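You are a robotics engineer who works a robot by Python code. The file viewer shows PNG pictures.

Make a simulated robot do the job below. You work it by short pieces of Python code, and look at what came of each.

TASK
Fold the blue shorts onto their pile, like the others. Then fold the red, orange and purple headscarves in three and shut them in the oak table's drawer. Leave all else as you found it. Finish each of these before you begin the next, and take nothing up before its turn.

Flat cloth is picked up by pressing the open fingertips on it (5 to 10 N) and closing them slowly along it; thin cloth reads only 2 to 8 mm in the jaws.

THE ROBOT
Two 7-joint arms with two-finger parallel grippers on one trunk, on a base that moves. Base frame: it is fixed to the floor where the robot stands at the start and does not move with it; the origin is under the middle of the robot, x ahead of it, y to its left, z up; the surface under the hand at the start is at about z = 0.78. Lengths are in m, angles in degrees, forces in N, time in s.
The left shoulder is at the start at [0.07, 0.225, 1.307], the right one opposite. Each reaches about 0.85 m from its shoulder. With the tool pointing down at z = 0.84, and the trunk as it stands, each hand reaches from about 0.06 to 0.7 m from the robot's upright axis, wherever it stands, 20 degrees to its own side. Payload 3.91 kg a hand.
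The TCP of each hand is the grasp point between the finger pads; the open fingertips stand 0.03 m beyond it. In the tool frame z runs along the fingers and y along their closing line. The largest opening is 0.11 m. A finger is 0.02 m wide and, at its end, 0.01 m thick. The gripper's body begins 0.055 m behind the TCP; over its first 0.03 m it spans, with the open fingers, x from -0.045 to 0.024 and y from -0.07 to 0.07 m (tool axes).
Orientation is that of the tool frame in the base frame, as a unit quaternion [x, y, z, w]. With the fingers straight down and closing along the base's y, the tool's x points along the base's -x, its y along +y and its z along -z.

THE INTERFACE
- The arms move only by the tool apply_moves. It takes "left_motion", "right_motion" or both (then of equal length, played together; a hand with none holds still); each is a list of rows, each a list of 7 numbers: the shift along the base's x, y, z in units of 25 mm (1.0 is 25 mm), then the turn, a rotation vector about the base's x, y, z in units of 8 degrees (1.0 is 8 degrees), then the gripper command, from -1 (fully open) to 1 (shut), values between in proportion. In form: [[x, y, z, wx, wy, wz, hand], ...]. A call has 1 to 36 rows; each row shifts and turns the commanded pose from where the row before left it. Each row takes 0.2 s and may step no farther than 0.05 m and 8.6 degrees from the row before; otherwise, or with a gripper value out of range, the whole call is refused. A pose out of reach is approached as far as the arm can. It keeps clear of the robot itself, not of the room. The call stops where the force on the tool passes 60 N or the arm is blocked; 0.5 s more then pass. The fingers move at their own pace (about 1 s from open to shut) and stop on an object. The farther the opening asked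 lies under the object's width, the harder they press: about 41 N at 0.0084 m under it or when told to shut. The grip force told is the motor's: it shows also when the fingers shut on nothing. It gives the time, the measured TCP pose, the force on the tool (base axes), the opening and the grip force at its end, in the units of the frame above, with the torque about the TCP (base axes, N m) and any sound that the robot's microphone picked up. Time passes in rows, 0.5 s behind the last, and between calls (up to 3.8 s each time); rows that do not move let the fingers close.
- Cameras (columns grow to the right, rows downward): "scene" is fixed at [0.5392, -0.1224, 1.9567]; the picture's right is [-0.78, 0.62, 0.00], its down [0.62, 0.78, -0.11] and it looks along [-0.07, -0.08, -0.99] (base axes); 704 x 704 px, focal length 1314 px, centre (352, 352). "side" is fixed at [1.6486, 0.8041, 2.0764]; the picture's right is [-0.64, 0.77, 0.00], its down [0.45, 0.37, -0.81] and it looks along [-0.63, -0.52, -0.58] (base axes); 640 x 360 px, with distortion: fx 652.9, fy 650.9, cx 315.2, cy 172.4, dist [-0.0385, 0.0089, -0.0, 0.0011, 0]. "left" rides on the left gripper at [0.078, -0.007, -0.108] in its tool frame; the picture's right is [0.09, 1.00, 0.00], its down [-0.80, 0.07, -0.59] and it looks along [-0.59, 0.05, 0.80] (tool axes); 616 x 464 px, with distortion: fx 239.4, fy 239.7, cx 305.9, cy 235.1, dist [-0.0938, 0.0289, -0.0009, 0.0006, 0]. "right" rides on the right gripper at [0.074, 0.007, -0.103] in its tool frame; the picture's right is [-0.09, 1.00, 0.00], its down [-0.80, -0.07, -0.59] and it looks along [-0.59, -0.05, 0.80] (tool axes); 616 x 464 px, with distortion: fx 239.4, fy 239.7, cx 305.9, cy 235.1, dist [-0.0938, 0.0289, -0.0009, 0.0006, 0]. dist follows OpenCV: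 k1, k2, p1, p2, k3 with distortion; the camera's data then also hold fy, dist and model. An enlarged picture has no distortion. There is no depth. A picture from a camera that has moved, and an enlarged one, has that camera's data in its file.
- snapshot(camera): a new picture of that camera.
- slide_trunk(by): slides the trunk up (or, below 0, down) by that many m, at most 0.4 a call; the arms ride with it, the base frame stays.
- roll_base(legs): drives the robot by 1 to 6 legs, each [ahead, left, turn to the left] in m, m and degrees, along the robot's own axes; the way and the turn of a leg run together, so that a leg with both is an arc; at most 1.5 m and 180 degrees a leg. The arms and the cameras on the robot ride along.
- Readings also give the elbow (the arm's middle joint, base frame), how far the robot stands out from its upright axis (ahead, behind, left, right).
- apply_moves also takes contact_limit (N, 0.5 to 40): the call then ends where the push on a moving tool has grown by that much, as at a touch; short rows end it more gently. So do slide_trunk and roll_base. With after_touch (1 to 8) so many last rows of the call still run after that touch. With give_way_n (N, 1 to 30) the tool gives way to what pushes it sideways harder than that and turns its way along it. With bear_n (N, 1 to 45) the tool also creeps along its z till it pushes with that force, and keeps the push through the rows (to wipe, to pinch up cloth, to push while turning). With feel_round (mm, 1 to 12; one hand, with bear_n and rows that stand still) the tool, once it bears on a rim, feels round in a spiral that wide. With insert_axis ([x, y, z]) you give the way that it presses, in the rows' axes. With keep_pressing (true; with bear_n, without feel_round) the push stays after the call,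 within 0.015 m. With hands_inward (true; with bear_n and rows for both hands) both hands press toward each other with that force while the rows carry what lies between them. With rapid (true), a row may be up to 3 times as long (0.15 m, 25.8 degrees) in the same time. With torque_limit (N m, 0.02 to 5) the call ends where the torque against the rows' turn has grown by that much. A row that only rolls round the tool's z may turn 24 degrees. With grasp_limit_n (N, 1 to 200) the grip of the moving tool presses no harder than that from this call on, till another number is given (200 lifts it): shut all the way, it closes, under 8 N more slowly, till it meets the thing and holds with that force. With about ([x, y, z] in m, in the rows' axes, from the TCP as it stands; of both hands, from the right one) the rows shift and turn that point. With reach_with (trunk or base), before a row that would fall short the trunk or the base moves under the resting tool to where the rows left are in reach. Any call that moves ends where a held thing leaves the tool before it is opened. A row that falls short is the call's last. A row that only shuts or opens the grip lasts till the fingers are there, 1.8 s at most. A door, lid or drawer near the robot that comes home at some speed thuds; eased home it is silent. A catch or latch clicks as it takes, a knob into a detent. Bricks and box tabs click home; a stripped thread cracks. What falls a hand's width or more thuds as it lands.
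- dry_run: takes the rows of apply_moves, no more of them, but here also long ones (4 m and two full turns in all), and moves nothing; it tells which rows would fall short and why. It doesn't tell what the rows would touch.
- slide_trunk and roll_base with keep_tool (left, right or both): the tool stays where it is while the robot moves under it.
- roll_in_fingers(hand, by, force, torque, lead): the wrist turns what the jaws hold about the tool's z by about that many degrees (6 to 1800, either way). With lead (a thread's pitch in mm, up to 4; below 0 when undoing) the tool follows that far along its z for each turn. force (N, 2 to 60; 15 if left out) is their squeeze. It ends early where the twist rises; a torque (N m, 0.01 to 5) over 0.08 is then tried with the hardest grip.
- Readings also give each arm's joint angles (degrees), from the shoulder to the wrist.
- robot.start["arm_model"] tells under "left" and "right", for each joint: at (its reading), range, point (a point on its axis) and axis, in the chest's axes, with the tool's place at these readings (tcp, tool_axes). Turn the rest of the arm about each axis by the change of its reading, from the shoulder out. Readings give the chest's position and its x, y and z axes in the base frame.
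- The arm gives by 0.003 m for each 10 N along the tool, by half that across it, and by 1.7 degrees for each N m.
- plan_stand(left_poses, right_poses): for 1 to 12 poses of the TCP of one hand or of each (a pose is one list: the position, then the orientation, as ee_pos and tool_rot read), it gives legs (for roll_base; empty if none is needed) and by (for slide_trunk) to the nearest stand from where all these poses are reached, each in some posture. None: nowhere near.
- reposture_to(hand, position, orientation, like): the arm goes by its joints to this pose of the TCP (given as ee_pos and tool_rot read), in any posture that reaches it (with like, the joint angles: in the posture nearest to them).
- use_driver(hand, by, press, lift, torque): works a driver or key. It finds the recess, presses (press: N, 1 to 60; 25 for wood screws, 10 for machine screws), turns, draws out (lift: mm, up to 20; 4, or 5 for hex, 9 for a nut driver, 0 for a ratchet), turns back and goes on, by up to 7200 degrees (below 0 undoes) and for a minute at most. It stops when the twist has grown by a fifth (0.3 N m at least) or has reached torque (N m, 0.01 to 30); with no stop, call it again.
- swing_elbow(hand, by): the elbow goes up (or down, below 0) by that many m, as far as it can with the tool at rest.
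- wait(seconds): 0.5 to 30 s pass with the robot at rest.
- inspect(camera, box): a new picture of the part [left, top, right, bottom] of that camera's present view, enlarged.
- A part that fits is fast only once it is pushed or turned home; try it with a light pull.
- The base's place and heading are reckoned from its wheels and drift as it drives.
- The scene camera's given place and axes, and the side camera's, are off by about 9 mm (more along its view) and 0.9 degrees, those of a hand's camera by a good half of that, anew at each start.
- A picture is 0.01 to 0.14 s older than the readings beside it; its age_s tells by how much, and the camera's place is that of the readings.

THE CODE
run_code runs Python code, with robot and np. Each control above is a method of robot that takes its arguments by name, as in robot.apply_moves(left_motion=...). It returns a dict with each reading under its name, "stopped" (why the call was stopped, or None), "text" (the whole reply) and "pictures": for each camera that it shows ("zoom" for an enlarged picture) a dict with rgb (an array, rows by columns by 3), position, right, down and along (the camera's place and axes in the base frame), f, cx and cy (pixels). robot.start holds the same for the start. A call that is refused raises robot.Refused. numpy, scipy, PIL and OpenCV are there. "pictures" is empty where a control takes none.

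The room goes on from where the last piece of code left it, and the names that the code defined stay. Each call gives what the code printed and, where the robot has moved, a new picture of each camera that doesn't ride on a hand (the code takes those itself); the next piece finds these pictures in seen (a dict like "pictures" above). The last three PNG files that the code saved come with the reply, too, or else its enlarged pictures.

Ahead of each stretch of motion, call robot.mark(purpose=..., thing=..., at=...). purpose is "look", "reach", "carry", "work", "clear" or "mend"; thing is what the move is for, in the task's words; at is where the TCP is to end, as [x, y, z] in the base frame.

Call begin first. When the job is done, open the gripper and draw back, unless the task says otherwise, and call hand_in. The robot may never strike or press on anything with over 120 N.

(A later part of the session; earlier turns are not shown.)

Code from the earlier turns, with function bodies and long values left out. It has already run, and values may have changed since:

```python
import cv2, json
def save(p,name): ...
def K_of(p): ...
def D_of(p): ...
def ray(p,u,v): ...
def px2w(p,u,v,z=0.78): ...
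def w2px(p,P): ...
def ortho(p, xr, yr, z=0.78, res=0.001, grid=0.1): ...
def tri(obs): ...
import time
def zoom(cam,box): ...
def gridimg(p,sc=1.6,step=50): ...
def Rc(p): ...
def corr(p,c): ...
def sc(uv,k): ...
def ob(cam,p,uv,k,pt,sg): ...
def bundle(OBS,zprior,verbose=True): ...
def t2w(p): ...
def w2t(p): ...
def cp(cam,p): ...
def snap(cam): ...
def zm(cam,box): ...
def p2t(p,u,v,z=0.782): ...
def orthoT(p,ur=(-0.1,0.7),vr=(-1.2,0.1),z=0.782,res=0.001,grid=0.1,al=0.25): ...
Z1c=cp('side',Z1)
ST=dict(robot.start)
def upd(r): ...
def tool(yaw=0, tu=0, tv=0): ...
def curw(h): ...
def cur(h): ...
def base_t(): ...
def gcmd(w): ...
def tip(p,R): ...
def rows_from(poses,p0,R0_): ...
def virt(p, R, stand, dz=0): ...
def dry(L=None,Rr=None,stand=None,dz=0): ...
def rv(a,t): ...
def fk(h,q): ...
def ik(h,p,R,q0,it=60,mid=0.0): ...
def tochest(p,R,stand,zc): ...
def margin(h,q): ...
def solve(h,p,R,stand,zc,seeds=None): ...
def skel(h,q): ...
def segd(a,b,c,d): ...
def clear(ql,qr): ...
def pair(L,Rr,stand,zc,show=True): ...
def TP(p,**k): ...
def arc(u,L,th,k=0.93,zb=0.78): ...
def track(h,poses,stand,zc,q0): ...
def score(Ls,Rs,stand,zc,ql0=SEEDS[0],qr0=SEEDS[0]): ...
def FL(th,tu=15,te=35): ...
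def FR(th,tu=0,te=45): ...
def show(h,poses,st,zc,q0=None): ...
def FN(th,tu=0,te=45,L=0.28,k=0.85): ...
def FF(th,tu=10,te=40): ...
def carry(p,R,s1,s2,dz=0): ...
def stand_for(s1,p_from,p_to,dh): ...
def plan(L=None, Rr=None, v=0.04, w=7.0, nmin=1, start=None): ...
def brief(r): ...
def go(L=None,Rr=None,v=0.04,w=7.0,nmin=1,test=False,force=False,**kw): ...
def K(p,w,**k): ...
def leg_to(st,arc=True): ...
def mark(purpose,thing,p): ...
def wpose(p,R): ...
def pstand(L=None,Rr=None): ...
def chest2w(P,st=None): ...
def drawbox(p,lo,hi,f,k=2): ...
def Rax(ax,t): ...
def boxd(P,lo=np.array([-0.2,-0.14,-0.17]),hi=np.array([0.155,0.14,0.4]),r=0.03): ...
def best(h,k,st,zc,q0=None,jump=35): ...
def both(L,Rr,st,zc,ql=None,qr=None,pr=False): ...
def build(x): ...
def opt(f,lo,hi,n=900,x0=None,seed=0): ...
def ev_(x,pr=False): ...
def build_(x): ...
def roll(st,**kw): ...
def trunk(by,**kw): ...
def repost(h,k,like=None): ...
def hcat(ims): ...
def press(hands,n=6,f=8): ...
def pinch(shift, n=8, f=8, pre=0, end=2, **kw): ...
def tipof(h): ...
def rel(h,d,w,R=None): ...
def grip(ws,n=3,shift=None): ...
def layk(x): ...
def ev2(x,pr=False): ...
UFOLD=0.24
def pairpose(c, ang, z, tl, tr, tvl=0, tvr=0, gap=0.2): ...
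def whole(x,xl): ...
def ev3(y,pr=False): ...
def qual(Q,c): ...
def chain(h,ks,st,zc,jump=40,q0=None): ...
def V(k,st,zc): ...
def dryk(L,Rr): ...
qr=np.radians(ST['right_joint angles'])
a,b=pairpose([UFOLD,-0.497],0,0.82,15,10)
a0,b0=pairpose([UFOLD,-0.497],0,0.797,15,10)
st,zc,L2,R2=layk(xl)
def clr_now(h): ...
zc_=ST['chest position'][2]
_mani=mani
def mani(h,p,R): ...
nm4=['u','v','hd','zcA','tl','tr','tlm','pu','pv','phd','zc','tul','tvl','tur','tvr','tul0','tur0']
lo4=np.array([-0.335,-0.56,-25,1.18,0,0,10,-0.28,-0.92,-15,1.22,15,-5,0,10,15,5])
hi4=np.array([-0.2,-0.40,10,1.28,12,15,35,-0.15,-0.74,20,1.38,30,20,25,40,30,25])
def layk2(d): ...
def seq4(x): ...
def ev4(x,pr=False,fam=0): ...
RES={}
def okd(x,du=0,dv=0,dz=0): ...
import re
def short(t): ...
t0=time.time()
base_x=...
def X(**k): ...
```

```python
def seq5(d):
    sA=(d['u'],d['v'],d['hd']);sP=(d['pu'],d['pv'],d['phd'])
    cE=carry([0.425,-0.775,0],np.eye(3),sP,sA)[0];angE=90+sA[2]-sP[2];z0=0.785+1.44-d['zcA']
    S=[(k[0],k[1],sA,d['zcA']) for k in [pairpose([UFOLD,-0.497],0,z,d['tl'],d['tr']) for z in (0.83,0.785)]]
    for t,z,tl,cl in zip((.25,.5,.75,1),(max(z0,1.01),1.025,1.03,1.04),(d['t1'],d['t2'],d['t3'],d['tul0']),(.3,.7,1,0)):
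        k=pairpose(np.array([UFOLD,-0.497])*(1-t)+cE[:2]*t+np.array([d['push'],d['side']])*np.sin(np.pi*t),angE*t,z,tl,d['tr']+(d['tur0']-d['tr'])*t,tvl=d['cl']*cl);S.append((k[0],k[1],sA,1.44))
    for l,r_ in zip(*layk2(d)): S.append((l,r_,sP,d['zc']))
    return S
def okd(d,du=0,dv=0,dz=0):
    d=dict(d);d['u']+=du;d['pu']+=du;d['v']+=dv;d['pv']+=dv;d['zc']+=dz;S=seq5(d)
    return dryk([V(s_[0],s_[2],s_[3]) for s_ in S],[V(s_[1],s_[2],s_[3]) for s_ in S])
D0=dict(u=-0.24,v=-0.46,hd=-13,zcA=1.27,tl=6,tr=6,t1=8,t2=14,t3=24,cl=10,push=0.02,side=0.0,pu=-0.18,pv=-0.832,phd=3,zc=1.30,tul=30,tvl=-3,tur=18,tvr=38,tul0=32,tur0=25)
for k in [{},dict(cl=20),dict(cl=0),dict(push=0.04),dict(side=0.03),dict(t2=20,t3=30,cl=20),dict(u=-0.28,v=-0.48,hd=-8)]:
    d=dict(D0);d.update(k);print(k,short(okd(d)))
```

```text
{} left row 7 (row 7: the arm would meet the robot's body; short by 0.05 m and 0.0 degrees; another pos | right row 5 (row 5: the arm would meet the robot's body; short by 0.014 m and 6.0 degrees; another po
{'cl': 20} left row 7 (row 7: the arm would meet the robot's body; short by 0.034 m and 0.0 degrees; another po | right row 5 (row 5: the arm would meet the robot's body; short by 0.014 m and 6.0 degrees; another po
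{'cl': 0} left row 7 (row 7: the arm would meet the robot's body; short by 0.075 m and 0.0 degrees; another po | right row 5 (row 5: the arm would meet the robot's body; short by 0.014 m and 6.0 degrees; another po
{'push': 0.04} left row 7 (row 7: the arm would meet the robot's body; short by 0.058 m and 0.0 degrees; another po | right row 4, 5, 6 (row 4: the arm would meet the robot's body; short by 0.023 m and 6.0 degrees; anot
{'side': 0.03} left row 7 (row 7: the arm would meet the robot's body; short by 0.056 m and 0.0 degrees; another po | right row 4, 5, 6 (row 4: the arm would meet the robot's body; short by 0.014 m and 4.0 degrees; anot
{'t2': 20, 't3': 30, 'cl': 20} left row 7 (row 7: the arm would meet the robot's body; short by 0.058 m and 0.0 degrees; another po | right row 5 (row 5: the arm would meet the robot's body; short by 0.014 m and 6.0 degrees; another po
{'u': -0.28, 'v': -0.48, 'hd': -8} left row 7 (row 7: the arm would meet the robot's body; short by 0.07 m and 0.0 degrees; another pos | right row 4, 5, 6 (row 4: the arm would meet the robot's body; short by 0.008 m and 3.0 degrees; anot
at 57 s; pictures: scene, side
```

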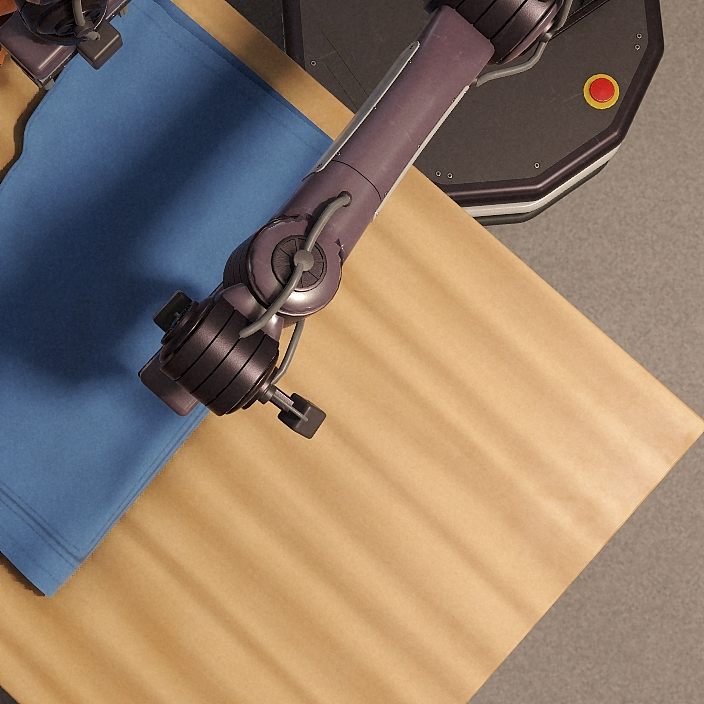

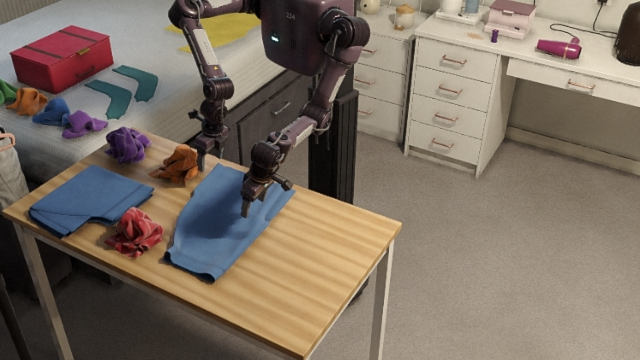

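```python
def layk2(d):
    L=[];Rr=[]
    for a_,(v,z) in zip((0,.35,.7,1),((-0.778,1.04),(-0.86,0.972),(-0.94,0.895),(-0.995,0.828))):
        L.append(K([0.325,v,z],0,yaw=d['yl']*(1-a_),tu=d['tul0']+(d['tul']-d['tul0'])*a_,tv=d['tvl0']+(d['tvl']-d['tvl0'])*a_));Rr.append(K([0.522,v,z],0,yaw=180,tu=d['tur0']+(d['tur']-d['tur0'])*a_,tv=d['tvr0']+(d['tvr']-d['tvr0'])*a_))
    return L,Rr
def seq5(d):
    sA=(d['u'],d['v'],d['hd']);sP=(d['pu'],d['pv'],d['phd']);L2,R2=layk2(d)
    cE=carry([0.4235,-0.778,0],np.eye(3),sP,sA)[0];angE=90+sA[2]-sP[2];z0=0.785+1.44-d['zcA']
    S=[(k[0],k[1],sA,d['zcA']) for k in [pairpose([UFOLD,-0.497],0,z,d['tl'],d['tr']) for z in (0.83,0.785)]]
    for t,z,tl,cl in zip((.25,.5,.75),(max(z0,1.01),1.025,1.03),(d['t1'],d['t2'],d['t3']),(.3,.7,1)):
        k=pairpose(np.array([UFOLD,-0.497])*(1-t)+cE[:2]*t+np.array([d['push'],d['side']])*np.sin(np.pi*t),angE*t,z,tl,d['tr']+(d['tur0']-d['tr'])*t,tvl=d['cl']*cl,tvr=d['tvr0']*t);S.append((k[0],k[1],sA,1.44))
    S.append((L2[0],R2[0],sP,1.43))
    for l,r_ in zip(L2,R2): S.append((l,r_,sP,d['zc']))
    return S
def cost(t):
    if 'every row' in t: return 0
    c=0
    for l in t.split('\n'):
        m=re.search(r'short: row ([\d, ]+)\(.*short by ([\d.]+) m and ([\d.]+)',l)
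        if m: c+=0.5+0.3*len(m.group(1).split(','))+float(m.group(2))*30+float(m.group(3))*0.08
    return c
B=dict(u=(-0.31,-0.2),v=(-0.52,-0.42),hd=(-18,0),t1=(0,15),t2=(5,25),t3=(15,32),cl=(0,22),push=(-0.04,0.03),side=(-0.06,0.02),pu=(-0.2,-0.15),pv=(-0.85,-0.78),phd=(-6,10),zc=(1.26,1.36),tul=(18,32),tvl=(-8,15),tur=(10,28),tvr=(25,42),tul0=(20,35),tur0=(12,30),yl=(0,22),tvl0=(-5,15),tvr0=(0,20))
D0.update(yl=12,tvl0=5,tvr0=5,push=0.0,side=-0.02,cl=15)
def tot(d,e=0.012):
    leg=max(0,0.297-np.hypot(d['pu']-0.02,d['pv']+1.05))*200
    return leg+cost(okd(d,e,e))+cost(okd(d,-e,-e))
rng=np.random.default_rng(0);Db=dict(D0);cb=tot(Db);print(cb);t0=time.time()
def search(T):
    global Db,cb
    t0=time.time()
    while time.time()-t0<T and cb>0:
        d=dict(Db)
        for k,(l,h) in B.items():
            if rng.random()<0.2: d[k]=float(np.clip(d[k]+(h-l)*0.3*rng.normal(),l,h))
        if np.hypot(d['pu']-0.02,d['pv']+1.05)<0.297: continue
        c=tot(d)
        if c<=cb: Db,cb=d,c
    print(cb,{k:round(v,3) for k,v in Db.items()});print(short(okd(Db,.012,.012)));print(short(okd(Db,-.012,-.012)));print(short(okd(Db)))
search(100)
```

```text
7.601089244435123
1.22 {'u': -0.219, 'v': -0.422, 'hd': -13, 'zcA': 1.27, 'tl': 6, 'tr': 6, 't1': 15.0, 't2': 22.311, 't3': 17.569, 'cl': 11.161, 'push': -0.02, 'side': -0.02, 'pu': -0.182, 'pv': -0.824, 'phd': 1.537, 'zc': 1.308, 'tul': 27.06, 'tvl': -8.0, 'tur': 28.0, 'tvr': 42.0, 'tul0': 35.0, 'tur0': 30.0, 'yl': 20.322, 'tvl0': -5.0, 'tvr0': 12.514}
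left row 5 (row 5: the arm would meet the robot's body; short by 0.006 m and 3.0 degrees; the last p
ok
left row 5 (row 5: the arm would meet the robot's body; short by 0.005 m and 3.0 degrees; no clear p
at 57 s; pictures: scene, side
```

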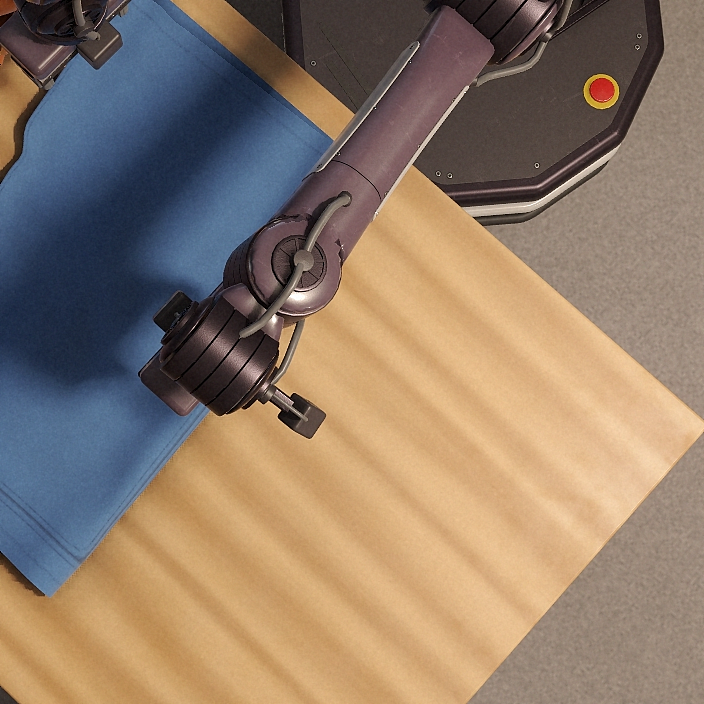

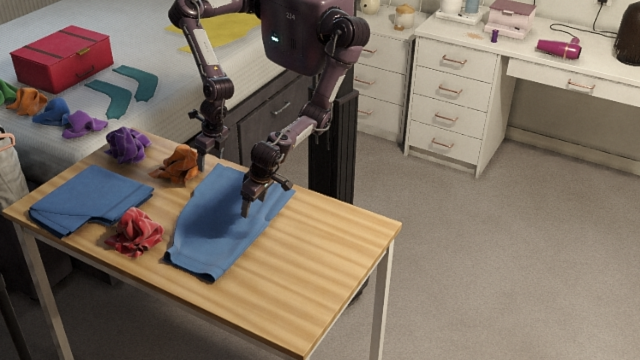

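```python
B.update(zcA=(1.19,1.28),hd=(-28,-5),v=(-0.52,-0.38),tul0=(20,32),tur0=(12,28),tur=(10,25),t1=(5,18))
Db.update(tl=14,tr=13,t3=28,t2=18,t1=12,zcA=1.21,tul0=32,tur0=28,tur=25,hd=-17)
cb=tot(Db);print(cb);search(110)
```

```text
5.0
2.41 {'u': -0.217, 'v': -0.466, 'hd': -5.0, 'zcA': 1.19, 'tl': 14, 'tr': 13, 't1': 18.0, 't2': 16.747, 't3': 32.0, 'cl': 12.505, 'push': 0.018, 'side': -0.06, 'pu': -0.177, 'pv': -0.824, 'phd': 0.944, 'zc': 1.308, 'tul': 32.0, 'tvl': 15.0, 'tur': 25, 'tvr': 42.0, 'tul0': 30.38, 'tur0': 18.798, 'yl': 21.383, 'tvl0': 5.812, 'tvr0': 8.555}
left row 9, 10 (row 9: the arm would meet the robot's body; short by 0.003 m and 0.0 degrees; no cle
left row 1, 10 (row 1: the arm would meet the robot's body; short by 0.004 m and 0.0 degrees; no cle
left row 10 (row 10: the arm would meet the robot's body; short by 0.087 m and 8.0 degrees; no clear
at 57 s; pictures: scene, side
```

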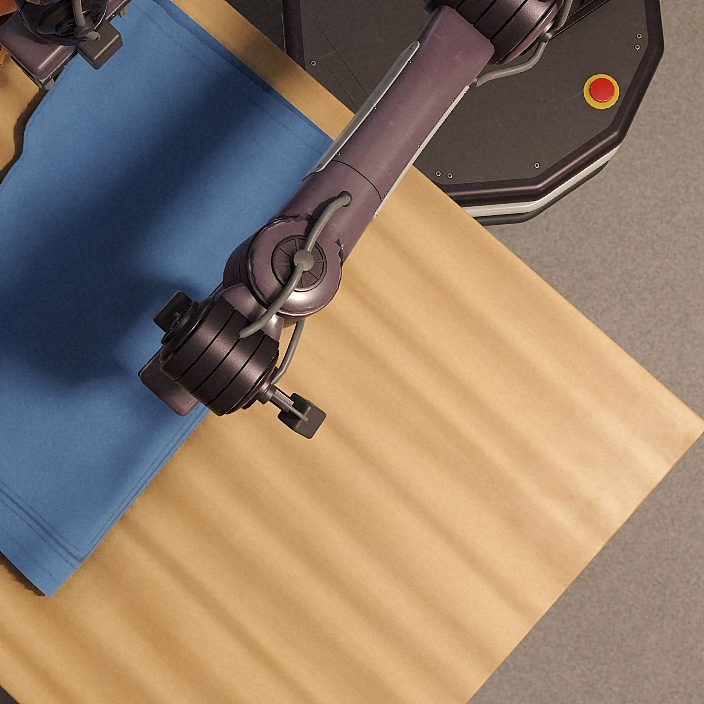

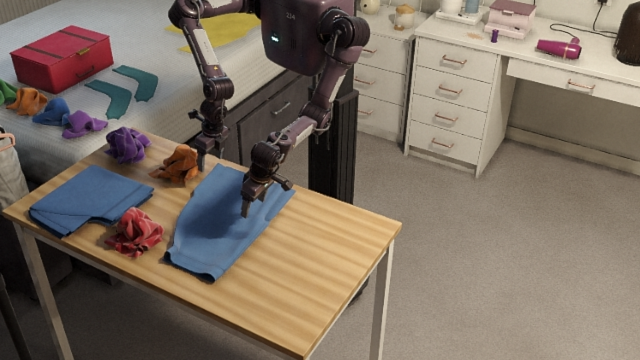

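```python
for st_ in [(-0.22,-0.42,-13),(-0.24,-0.40,-20),(-0.26,-0.42,-15),(-0.22,-0.36,-28),(-0.28,-0.44,-10)]:
    o=[]
    for zc_,tl in ((1.27,6),(1.27,11),(1.22,11),(1.22,15)):
        ks=[pairpose([UFOLD,-0.497],0,z,tl,13) for z in (0.82,0.785)]
        o.append(short(dryk([V(k[0],st_,zc_) for k in ks],[V(k[1],st_,zc_) for k in ks]))[:22])
    print(st_,o)
Dg=dict(u=-0.219,v=-0.422,hd=-13,zcA=1.27,tl=6,tr=10,t1=13,t2=20,t3=28,cl=12,push=0.0,side=-0.04,pu=-0.182,pv=-0.824,phd=1.5,zc=1.308,tul=27,tvl=-8,tur=25,tvr=42,tul0=32,tur0=25,yl=20,tvl0=0,tvr0=12)
for k in [{},dict(tul=22),dict(tul0=28),dict(tvl=0),dict(tur=18),dict(tul0=25,zc=1.33),dict(pv=-0.84,pu=-0.195,tvl=0)]:
    d=dict(Dg);d.update(k);print(k,[short(okd(d,e,e))[:30] for e in (-.012,0,.012)])
```

```text
(-0.22, -0.42, -13) ['ok', 'ok', 'ok', 'ok']
(-0.24, -0.4, -20) ['ok', 'ok', 'ok', 'ok']
(-0.26, -0.42, -15) ['ok', 'ok', 'ok', 'ok']
(-0.22, -0.36, -28) ['ok', 'ok', 'ok', 'ok']
(-0.28, -0.44, -10) ['ok', 'ok', 'ok', 'ok']
{} ['left row 9 (row 9: the arm wou', 'left row 9 (row 9: the arm wou', 'left row 9 (row 9: the arm wou']
{'tul': 22} ['left row 9 (row 9: the arm wou', 'left row 9 (row 9: the arm wou', 'left row 9 (row 9: the arm wou']
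{'tul0': 28} ['left row 9 (row 9: the arm wou', 'left row 9 (row 9: the arm wou', 'left row 9 (row 9: the arm wou']
{'tvl': 0} ['left row 9 (row 9: the arm wou', 'left row 9, 10 (row 9: the arm', 'left row 9, 10 (row 9: the arm']
{'tur': 18} ['left row 9 (row 9: the arm wou', 'left row 9 (row 9: the arm wou', 'left row 9 (row 9: the arm wou']
{'tul0': 25, 'zc': 1.33} ['left row 9 (row 9: the arm wou', 'left row 9 (row 9: the arm wou', 'left row 9 (row 9: the arm wou']
{'pv': -0.84, 'pu': -0.195, 'tvl': 0} ['left row 9 (row 9: the arm wou', 'left row 9 (row 9: the arm wou', 'left row 9 (row 9: the arm wou']
at 57 s; pictures: scene, side
```

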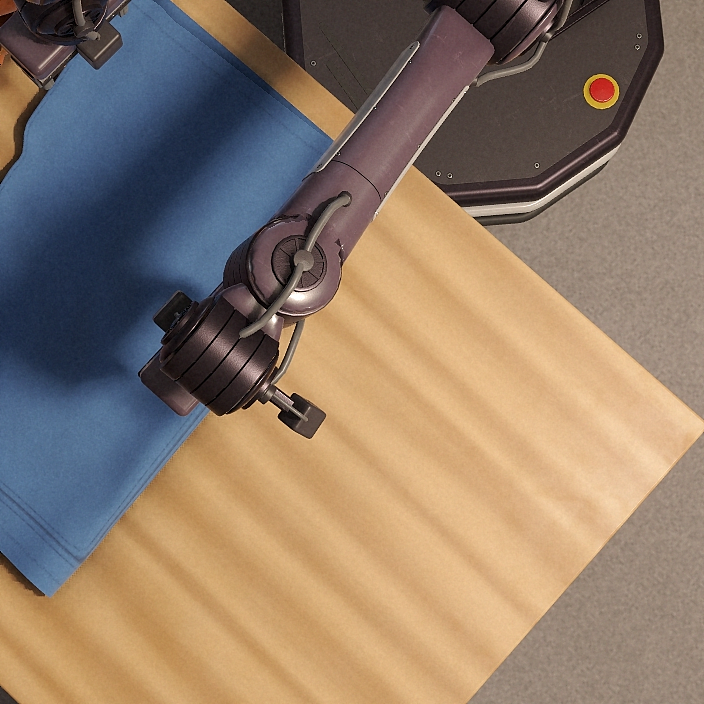

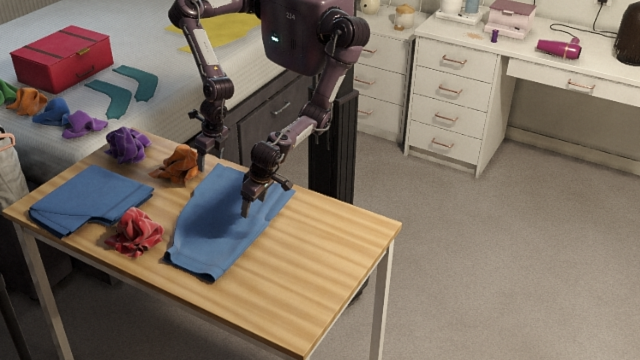

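```python
mark('reach','blue shorts',[UFOLD,-0.39,0.83])
roll((-0.26,-0.425,-15))
a,b=pairpose([UFOLD,-0.497],0,0.82,11,13)
go([(a[0],a[1],0.08)],[(b[0],b[1],0.08)],v=0.03)
pl=snap('left');pr_=snap('right');ps=snap('scene')
save(hcat([pl['rgb'],pr_['rgb']]),'a.png')
save(hcat([orthoT(p,(-0.05,0.6),(-0.75,-0.25),z=0.785,res=0.0011,grid=0.05) for p in (ps,pl,pr_)]),'c.png')
```

```text
t 59.3 stopped: None
  left tip [ 0.3102 -0.318   0.8502] z [-0.02 -0.26 -0.97] y [ 1.   -0.03 -0.01] F [1.4, -1.0, 2.2] w 0.0796 gf 0.1 q [17.0, -7.8, 16.9, 91.6, 9.7, -106.7, -100.4]
  right tip [ 0.1839 -0.5695  0.8518] z [-0.   -0.17 -0.98] y [-1.    0.06 -0.01] F [0.0, -0.5, 0.2] w 0.0809 gf 0.0 q [99.4, -1.8, -128.0, 84.2, -62.3, 9.9, 73.9]
  base [ -0.259  -0.425 -14.875] chest z 1.2696
t 61.0 stopped: None
  left tip [ 0.2395 -0.398   0.8203] z [-0.   -0.19 -0.98] y [ 1.  0. -0.] F [1.3, 1.9, 2.6] w 0.0796 gf 0.0 q [3.5, -8.5, -1.2, 99.9, 12.6, -100.5, -85.9]
  right tip [ 0.2403 -0.5971  0.8197] z [-0.   -0.22 -0.97] y [-1. -0.  0.] F [-0.6, 2.7, -1.6] w 0.0809 gf 0.1 q [90.1, -6.5, -129.2, 62.4, -65.5, 10.2, 56.7]
  base [ -0.26   -0.426 -14.975] chest z 1.2716
   left joints allow a turn about the tool's z of : [10.0, -60.0]
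   right joints allow a turn about the tool's z of : [130.0, -240.0]
at 61 s; pictures: scene, side, a.png, c.png
```

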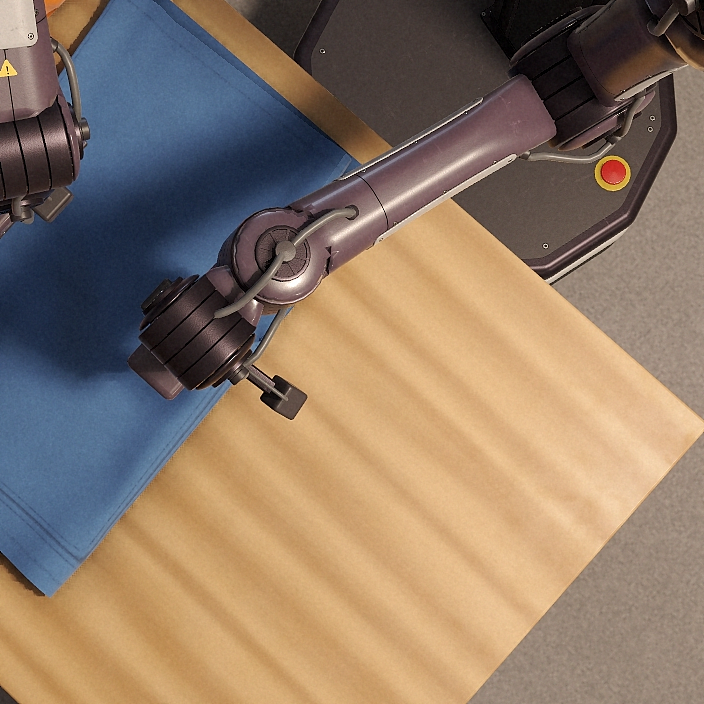

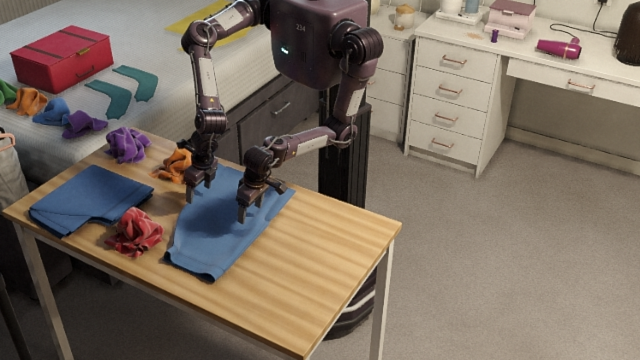

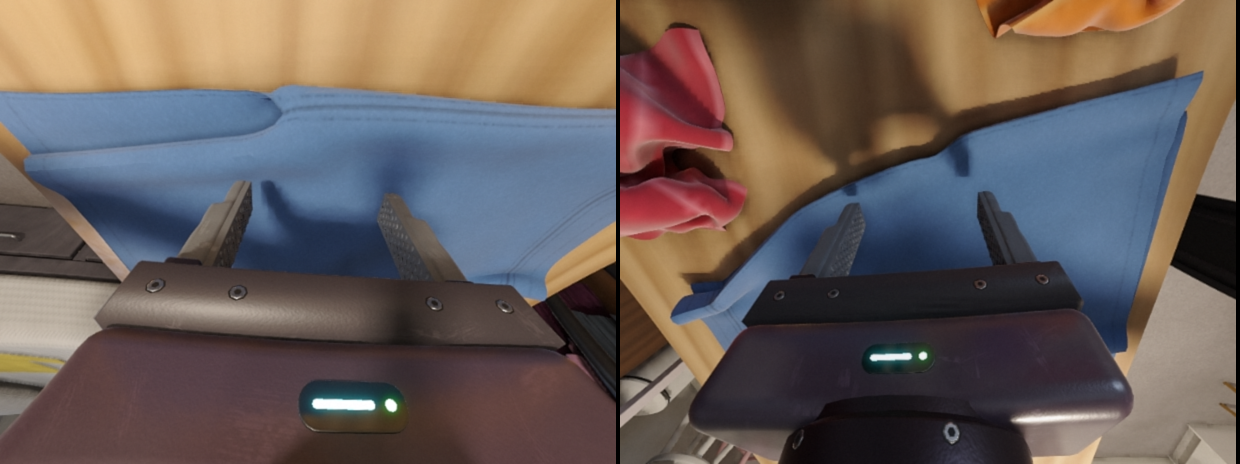

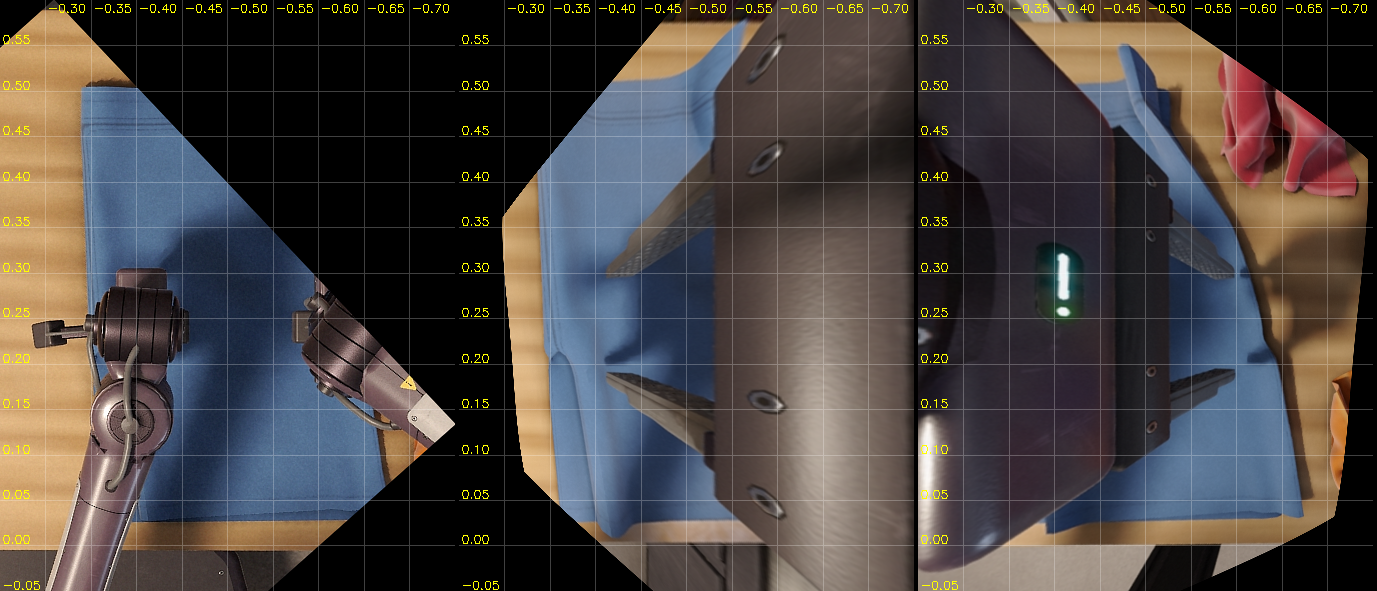

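```python
a,b=pairpose([UFOLD,-0.493],0,0.793,11,13,gap=0.195)
mark('reach','blue shorts',[UFOLD,-0.39,0.815])
go([(a[0],a[1],0.072)],[(b[0],b[1],0.072)],v=0.012)
pinch({'left':[0,0,0],'right':[0,0,0]},n=10,pre=5,end=3,f=9)
save(hcat([snap('left')['rgb'],snap('right')['rgb']]),'a.png')
save(zm('side',[120,140,330,300]),'b.png')
```

```text
t 62.2 stopped: None
  left tip [ 0.2405 -0.3947  0.7924] z [ 0.   -0.19 -0.98] y [1. 0. 0.] F [1.2, -0.9, 3.7] w 0.0725 gf 0.1 q [2.7, -9.1, 0.1, 96.7, 11.9, -96.4, -87.0]
  right tip [ 0.2398 -0.5902  0.7936] z [-0.   -0.23 -0.97] y [-1.  0.  0.] F [-0.8, 0.0, -1.1] w 0.072 gf 0.1 q [85.1, -8.3, -127.8, 56.7, -66.5, 7.3, 54.7]
  base [ -0.26   -0.426 -14.975] chest z 1.2696
   left joints allow a turn about the tool's z of : [10.0, -70.0]
   right joints allow a turn about the tool's z of : [140.0, -240.0]
t 73.2 stopped: None
  left tip [ 0.241  -0.3975  0.7863] z [ 0.   -0.19 -0.98] y [ 1. -0.  0.] F [1.7, -0.8, 7.7] w 0.0078 gf 28.4 q [3.1, -9.3, 0.1, 95.1, 11.4, -95.1, -86.7]
  right tip [ 0.2395 -0.5919  0.7877] z [ 0.   -0.22 -0.97] y [-1. -0. -0.] F [-2.0, 1.1, 9.2] w 0.0073 gf 30.2 q [84.1, -8.1, -127.9, 55.5, -65.8, 7.1, 53.4]
  base [ -0.26   -0.426 -14.975] chest z 1.2696
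   left_mean force : [0.06, -0.53, 8.45]
   right_mean force : [-1.43, 0.4, 8.75]
   left joints allow a turn about the tool's z of : [0.0, -80.0]
   right joints allow a turn about the tool's z of : [140.0, -240.0]
at 73 s; pictures: scene, side, a.png, b.png
```

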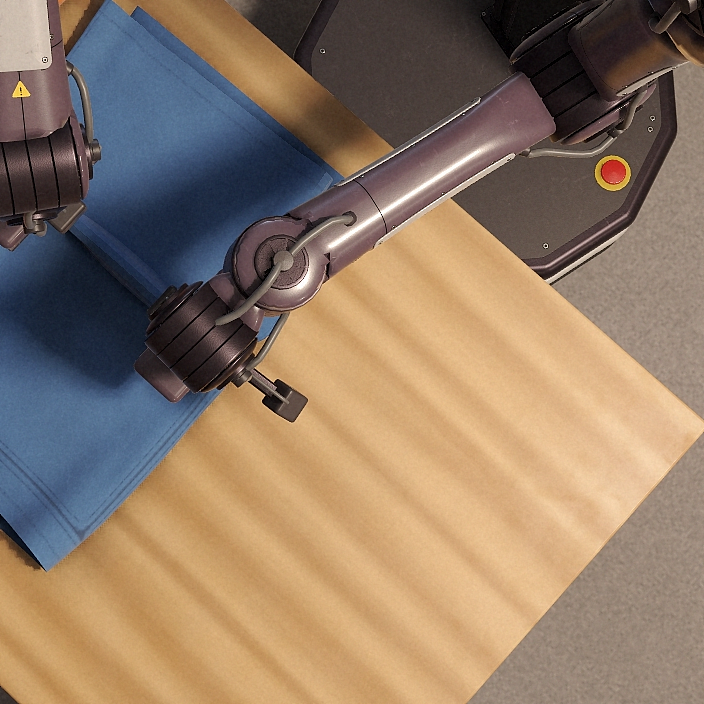

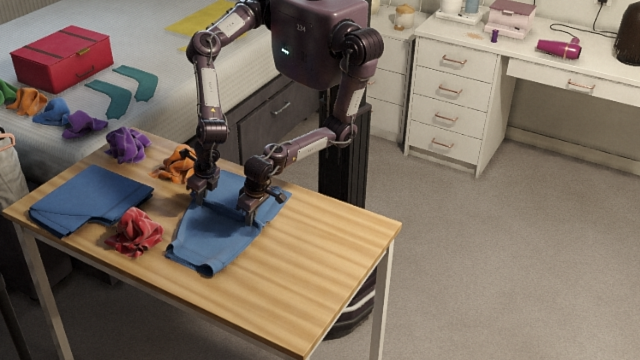

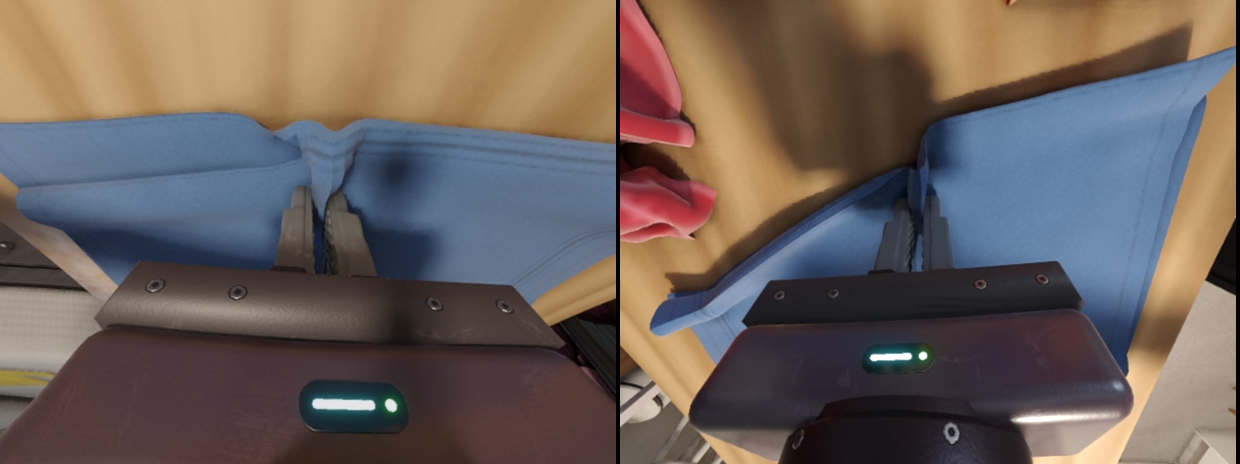

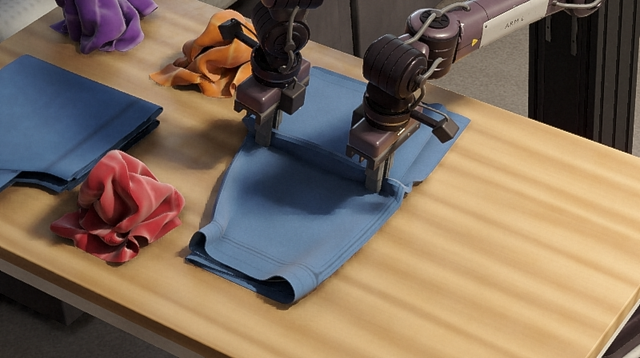

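```python
mark('carry','blue shorts',[UFOLD,-0.39,0.985])
trunk(0.168)
save(hcat([snap('left')['rgb'],snap('right')['rgb']]),'a.png')
save(zm('side',[120,100,330,300]),'b.png')
print(ST['trunk travel left (down, up)'])
```

```text
t 75.9 stopped: None
  left tip [ 0.2407 -0.3977  0.9487] z [-0.   -0.19 -0.98] y [ 1. -0.  0.] F [1.5, -2.0, 0.5] w 0.0075 gf 28.2 q [2.6, -9.4, 0.2, 94.9, 11.2, -94.6, -86.5]
  right tip [ 0.2407 -0.5926  0.9502] z [-0.   -0.22 -0.98] y [-1. -0.  0.] F [0.3, 1.6, -2.6] w 0.0073 gf 28.9 q [83.7, -8.3, -128.4, 55.3, -65.3, 7.2, 53.6]
  base [ -0.26   -0.426 -14.975] chest z 1.4376
[-0.933, 0.007]
at 76 s; pictures: scene, side, a.png, b.png
```

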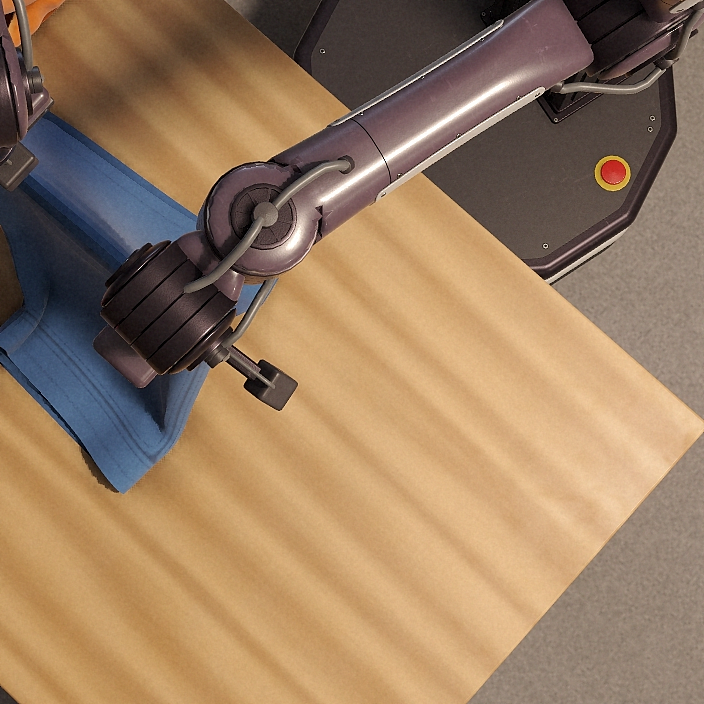

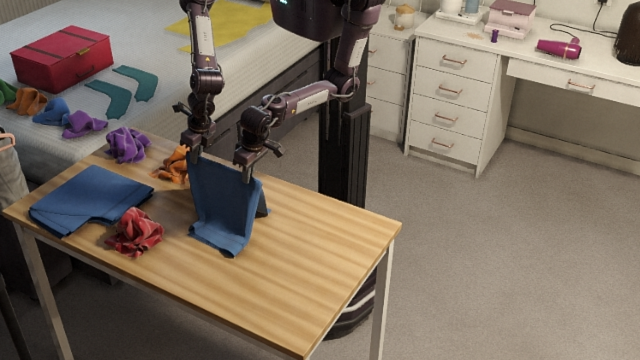

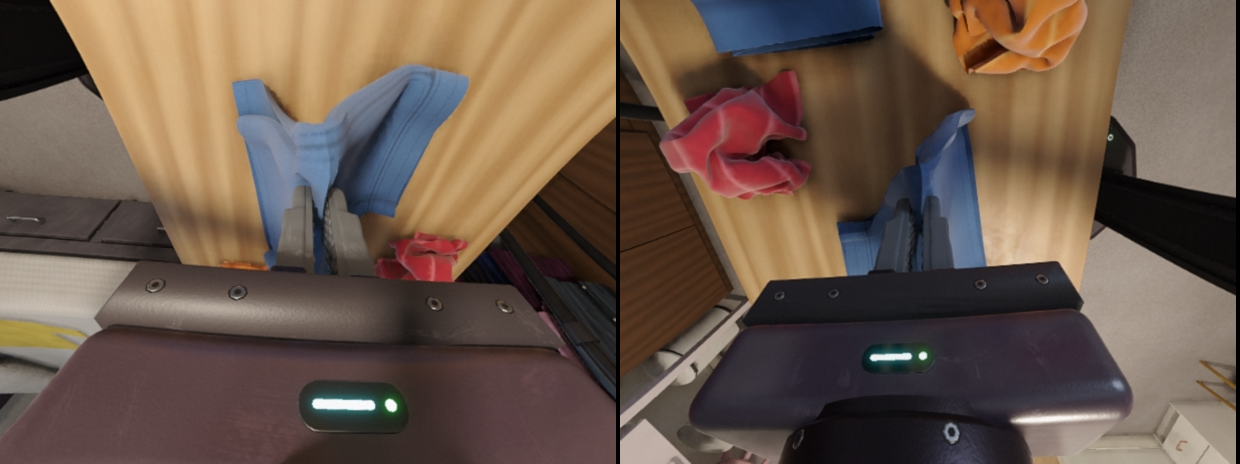

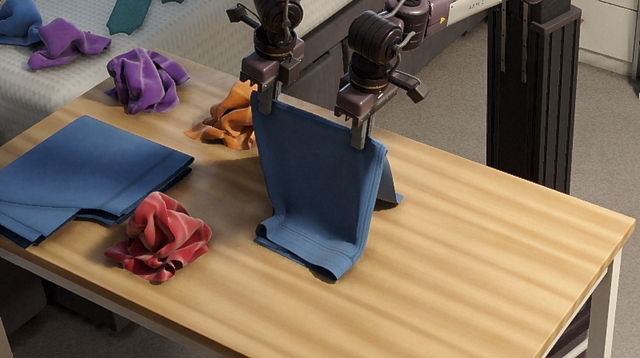

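```python
Zp=zm('right',[30,0,290,200]);save(cv2.resize(Zp['rgb'],None,fx=2,fy=2,interpolation=cv2.INTER_CUBIC),'a.png')
SA=tuple(base_t());Dg.update(u=SA[0],v=SA[1],hd=SA[2])
def turnk(d,zs,sA):
    sP=(d['pu'],d['pv'],d['phd']);L2,R2=layk2(d)
    cE=carry([0.4235,-0.778,0],np.eye(3),sP,sA)[0];angE=90+sA[2]-sP[2];c0=(tipof('left')+tipof('right'))[:2]/2;L=[];Rr=[]
    k=pairpose(c0,0,zs[0],11,13,gap=0.195);L.append(k[0]);Rr.append(k[1])
    for t,z,tl,cl in zip((.25,.5,.75),zs[1:4],(d['t1'],d['t2'],d['t3']),(.3,.7,1)):
        k=pairpose(c0*(1-t)+cE[:2]*t+np.array([d['push'],d['side']])*np.sin(np.pi*t),angE*t,z,tl,13+(d['tur0']-13)*t,tvl=d['cl']*cl,tvr=d['tvr0']*t,gap=0.195);L.append(k[0]);Rr.append(k[1])
    L.append(carry(*L2[0][:2],sP,sA,zs[4]-1.04)+(0,));Rr.append(carry(*R2[0][:2],sP,sA,zs[4]-1.04)+(0,))
    return L,Rr
for zs in [(1.0,1.03,1.04,1.05,1.13),(1.0,1.04,1.06,1.08,1.13),(1.0,1.05,1.08,1.10,1.13),(1.0,1.06,1.10,1.12,1.13)]:
  for k in [{},dict(side=-0.01),dict(side=-0.01,t3=34,t2=24)]:
    d=dict(Dg);d.update(k);L,Rr=turnk(d,zs,SA);print(zs,k,short(dryk(L,Rr)))
print([((l[0]+r_[0])/2).round(3) for l,r_ in zip(L,Rr)])
```

```text
(1.0, 1.03, 1.04, 1.05, 1.13) {} ok
(1.0, 1.03, 1.04, 1.05, 1.13) {'side': -0.01} ok
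(1.0, 1.03, 1.04, 1.05, 1.13) {'side': -0.01, 't3': 34, 't2': 24} ok
(1.0, 1.04, 1.06, 1.08, 1.13) {} ok
(1.0, 1.04, 1.06, 1.08, 1.13) {'side': -0.01} ok
(1.0, 1.04, 1.06, 1.08, 1.13) {'side': -0.01, 't3': 34, 't2': 24} ok
(1.0, 1.05, 1.08, 1.1, 1.13) {} left row 4, 5 (row 4: the arm would meet the robot's body; short by 0.029 m and 18.0 degrees; the la
(1.0, 1.05, 1.08, 1.1, 1.13) {'side': -0.01} left row 4, 5 (row 4: the arm would meet the robot's body; short by 0.028 m and 14.0 degrees; the la
(1.0, 1.05, 1.08, 1.1, 1.13) {'side': -0.01, 't3': 34, 't2': 24} ok
(1.0, 1.06, 1.1, 1.12, 1.13) {} left row 3, 4, 5 (row 3: the arm would meet the robot's body; short by 0.01 m and 3.0 degrees; the l
(1.0, 1.06, 1.1, 1.12, 1.13) {'side': -0.01} left row 4, 5 (row 4: the arm would meet the robot's body; short by 0.043 m and 22.0 degrees; the la
(1.0, 1.06, 1.1, 1.12, 1.13) {'side': -0.01, 't3': 34, 't2': 24} ok
[array([ 0.241, -0.489,  1.029]), array([ 0.26 , -0.51 ,  1.089]), array([ 0.278, -0.528,  1.128]), array([ 0.296, -0.542,  1.146]), array([ 0.32 , -0.552,  1.156])]
at 76 s; pictures: scene, side, a.png
```

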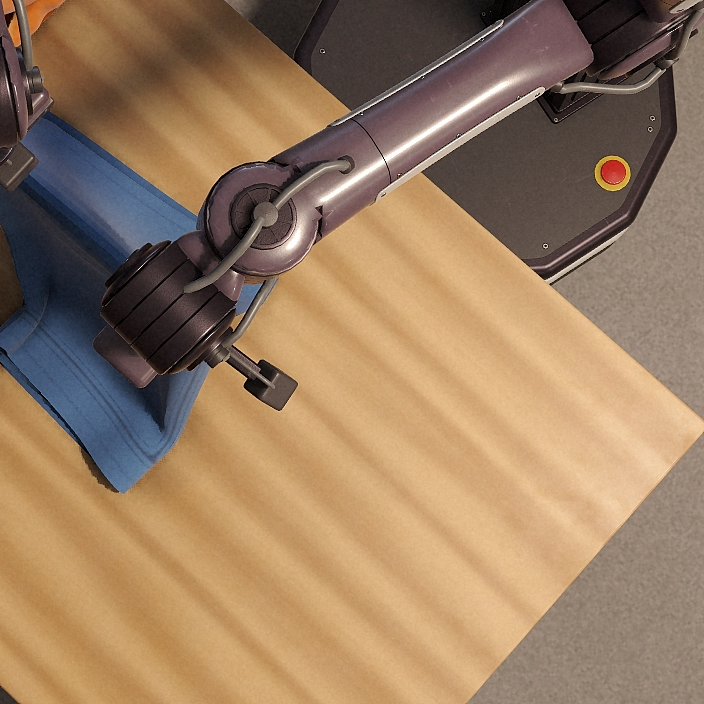

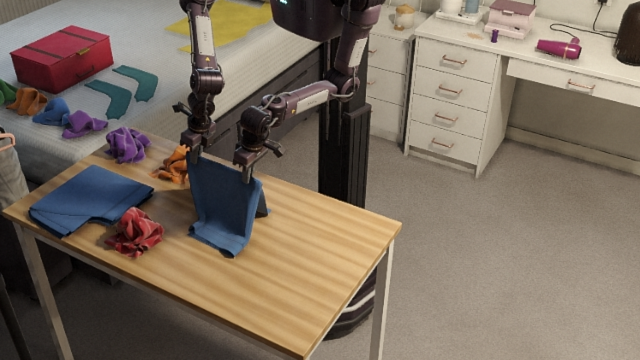

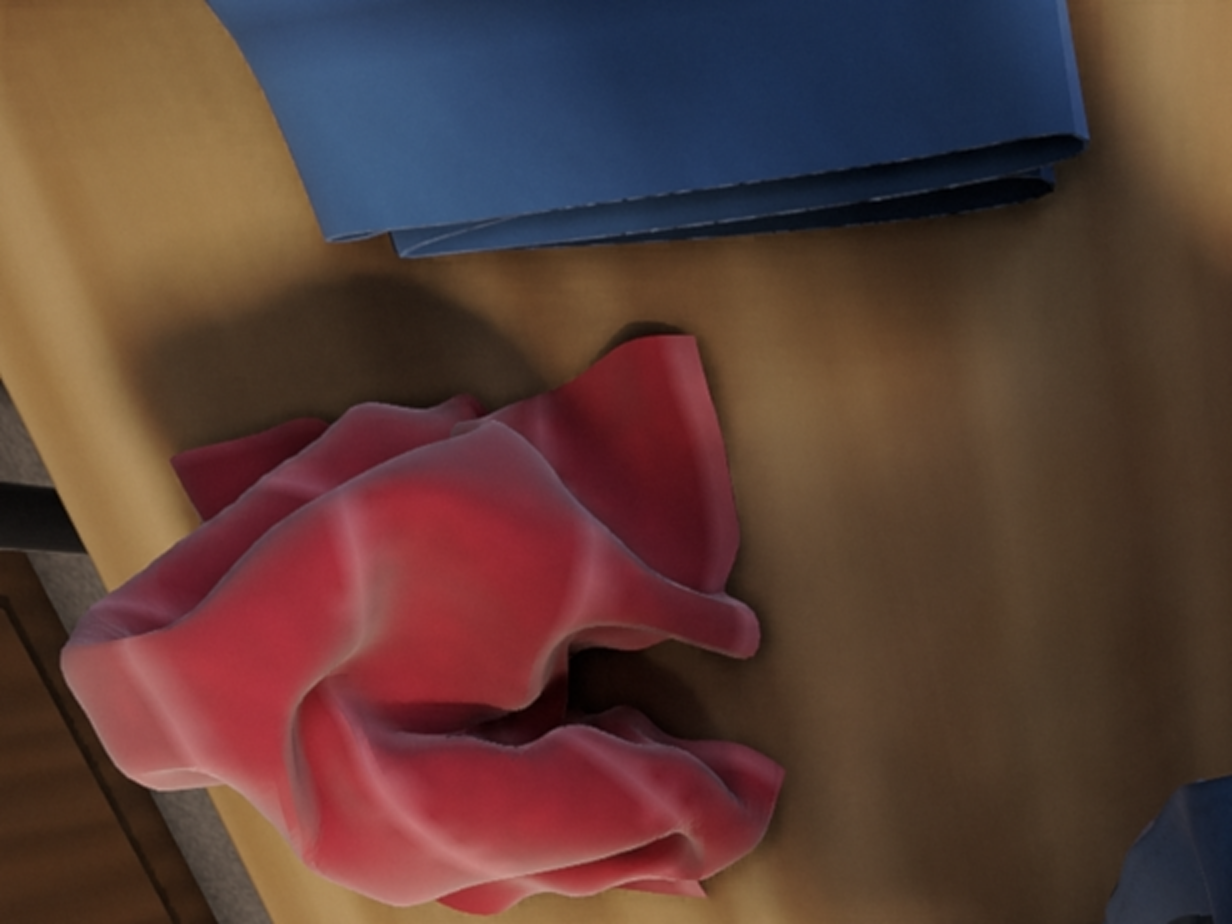

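```python
for nme,a_,b_ in [('waist outer',(672,420),(327,240)),('waist centre',(943,214),(1088,138))]:
    Xp,e=tri([(Z1c,*sc(a_,1.7)),(Zp,*sc(b_,2))]);print(nme,w2t(Xp).round(3),e)
for z in (0.80,0.81,0.82):
    print(z,[p2t(Z1c,*sc(uv,1.7),z=z)[:2].round(3) for uv in [(553,61),(140,338),(943,214),(672,420),(537,393),(395,487),(360,510)]])
d=dict(Dg);d.update(side=-0.01,t3=33,t2=23);L,Rr=turnk(d,(1.0,1.05,1.08,1.10,1.14),SA)
mark('carry','blue shorts',L[-1][0])
go(L,Rr,v=0.03,w=6)
save(hcat([snap('left')['rgb'],snap('right')['rgb']]),'a.png')
save(zm('side',[60,60,330,300]),'b.png')
```

```text
waist outer [ 0.464 -0.755  0.802] [array([1.2, 0.7]), array([-2.4, -2.5])]
waist centre [ 0.272 -0.756  0.801] [array([0.4, 0.1]), array([-0.4, -0.8])]
0.8 [array([ 0.272, -1.03 ]), array([ 0.548, -1.028]), array([ 0.271, -0.757]), array([ 0.462, -0.758]), array([ 0.48 , -0.829]), array([ 0.564, -0.835]), array([ 0.584, -0.836])]
0.81 [array([ 0.281, -1.017]), array([ 0.555, -1.015]), array([ 0.28 , -0.747]), array([ 0.47 , -0.748]), array([ 0.488, -0.818]), array([ 0.571, -0.824]), array([ 0.591, -0.825])]
0.82 [array([ 0.291, -1.005]), array([ 0.562, -1.003]), array([ 0.29 , -0.737]), array([ 0.478, -0.738]), array([ 0.496, -0.807]), array([ 0.579, -0.813]), array([ 0.598, -0.815])]
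t 80.8 stopped: None
  left tip [ 0.2406 -0.5239  1.1405] z [ 0.51 -0.15 -0.85] y [-0.02  0.98 -0.19] F [2.9, -2.3, 0.2] w 0.0065 gf 23.2 q [31.9, 18.3, -61.6, 113.5, 54.1, -100.5, 28.4]
  right tip [ 0.4277 -0.582   1.1411] z [ 0.46  0.08 -0.88] y [-0.24 -0.95 -0.21] F [-2.9, 1.0, -2.9] w 0.0068 gf 26.8 q [102.5, 0.8, -125.3, 57.9, -42.6, 10.8, -20.7]
  base [ -0.26   -0.426 -14.975] chest z 1.4379
   left joints allow a turn about the tool's z of : [20.0, -160.0]
   right joints allow a turn about the tool's z of : [320.0, -170.0]
at 83 s; pictures: scene, side, a.png, b.png
```

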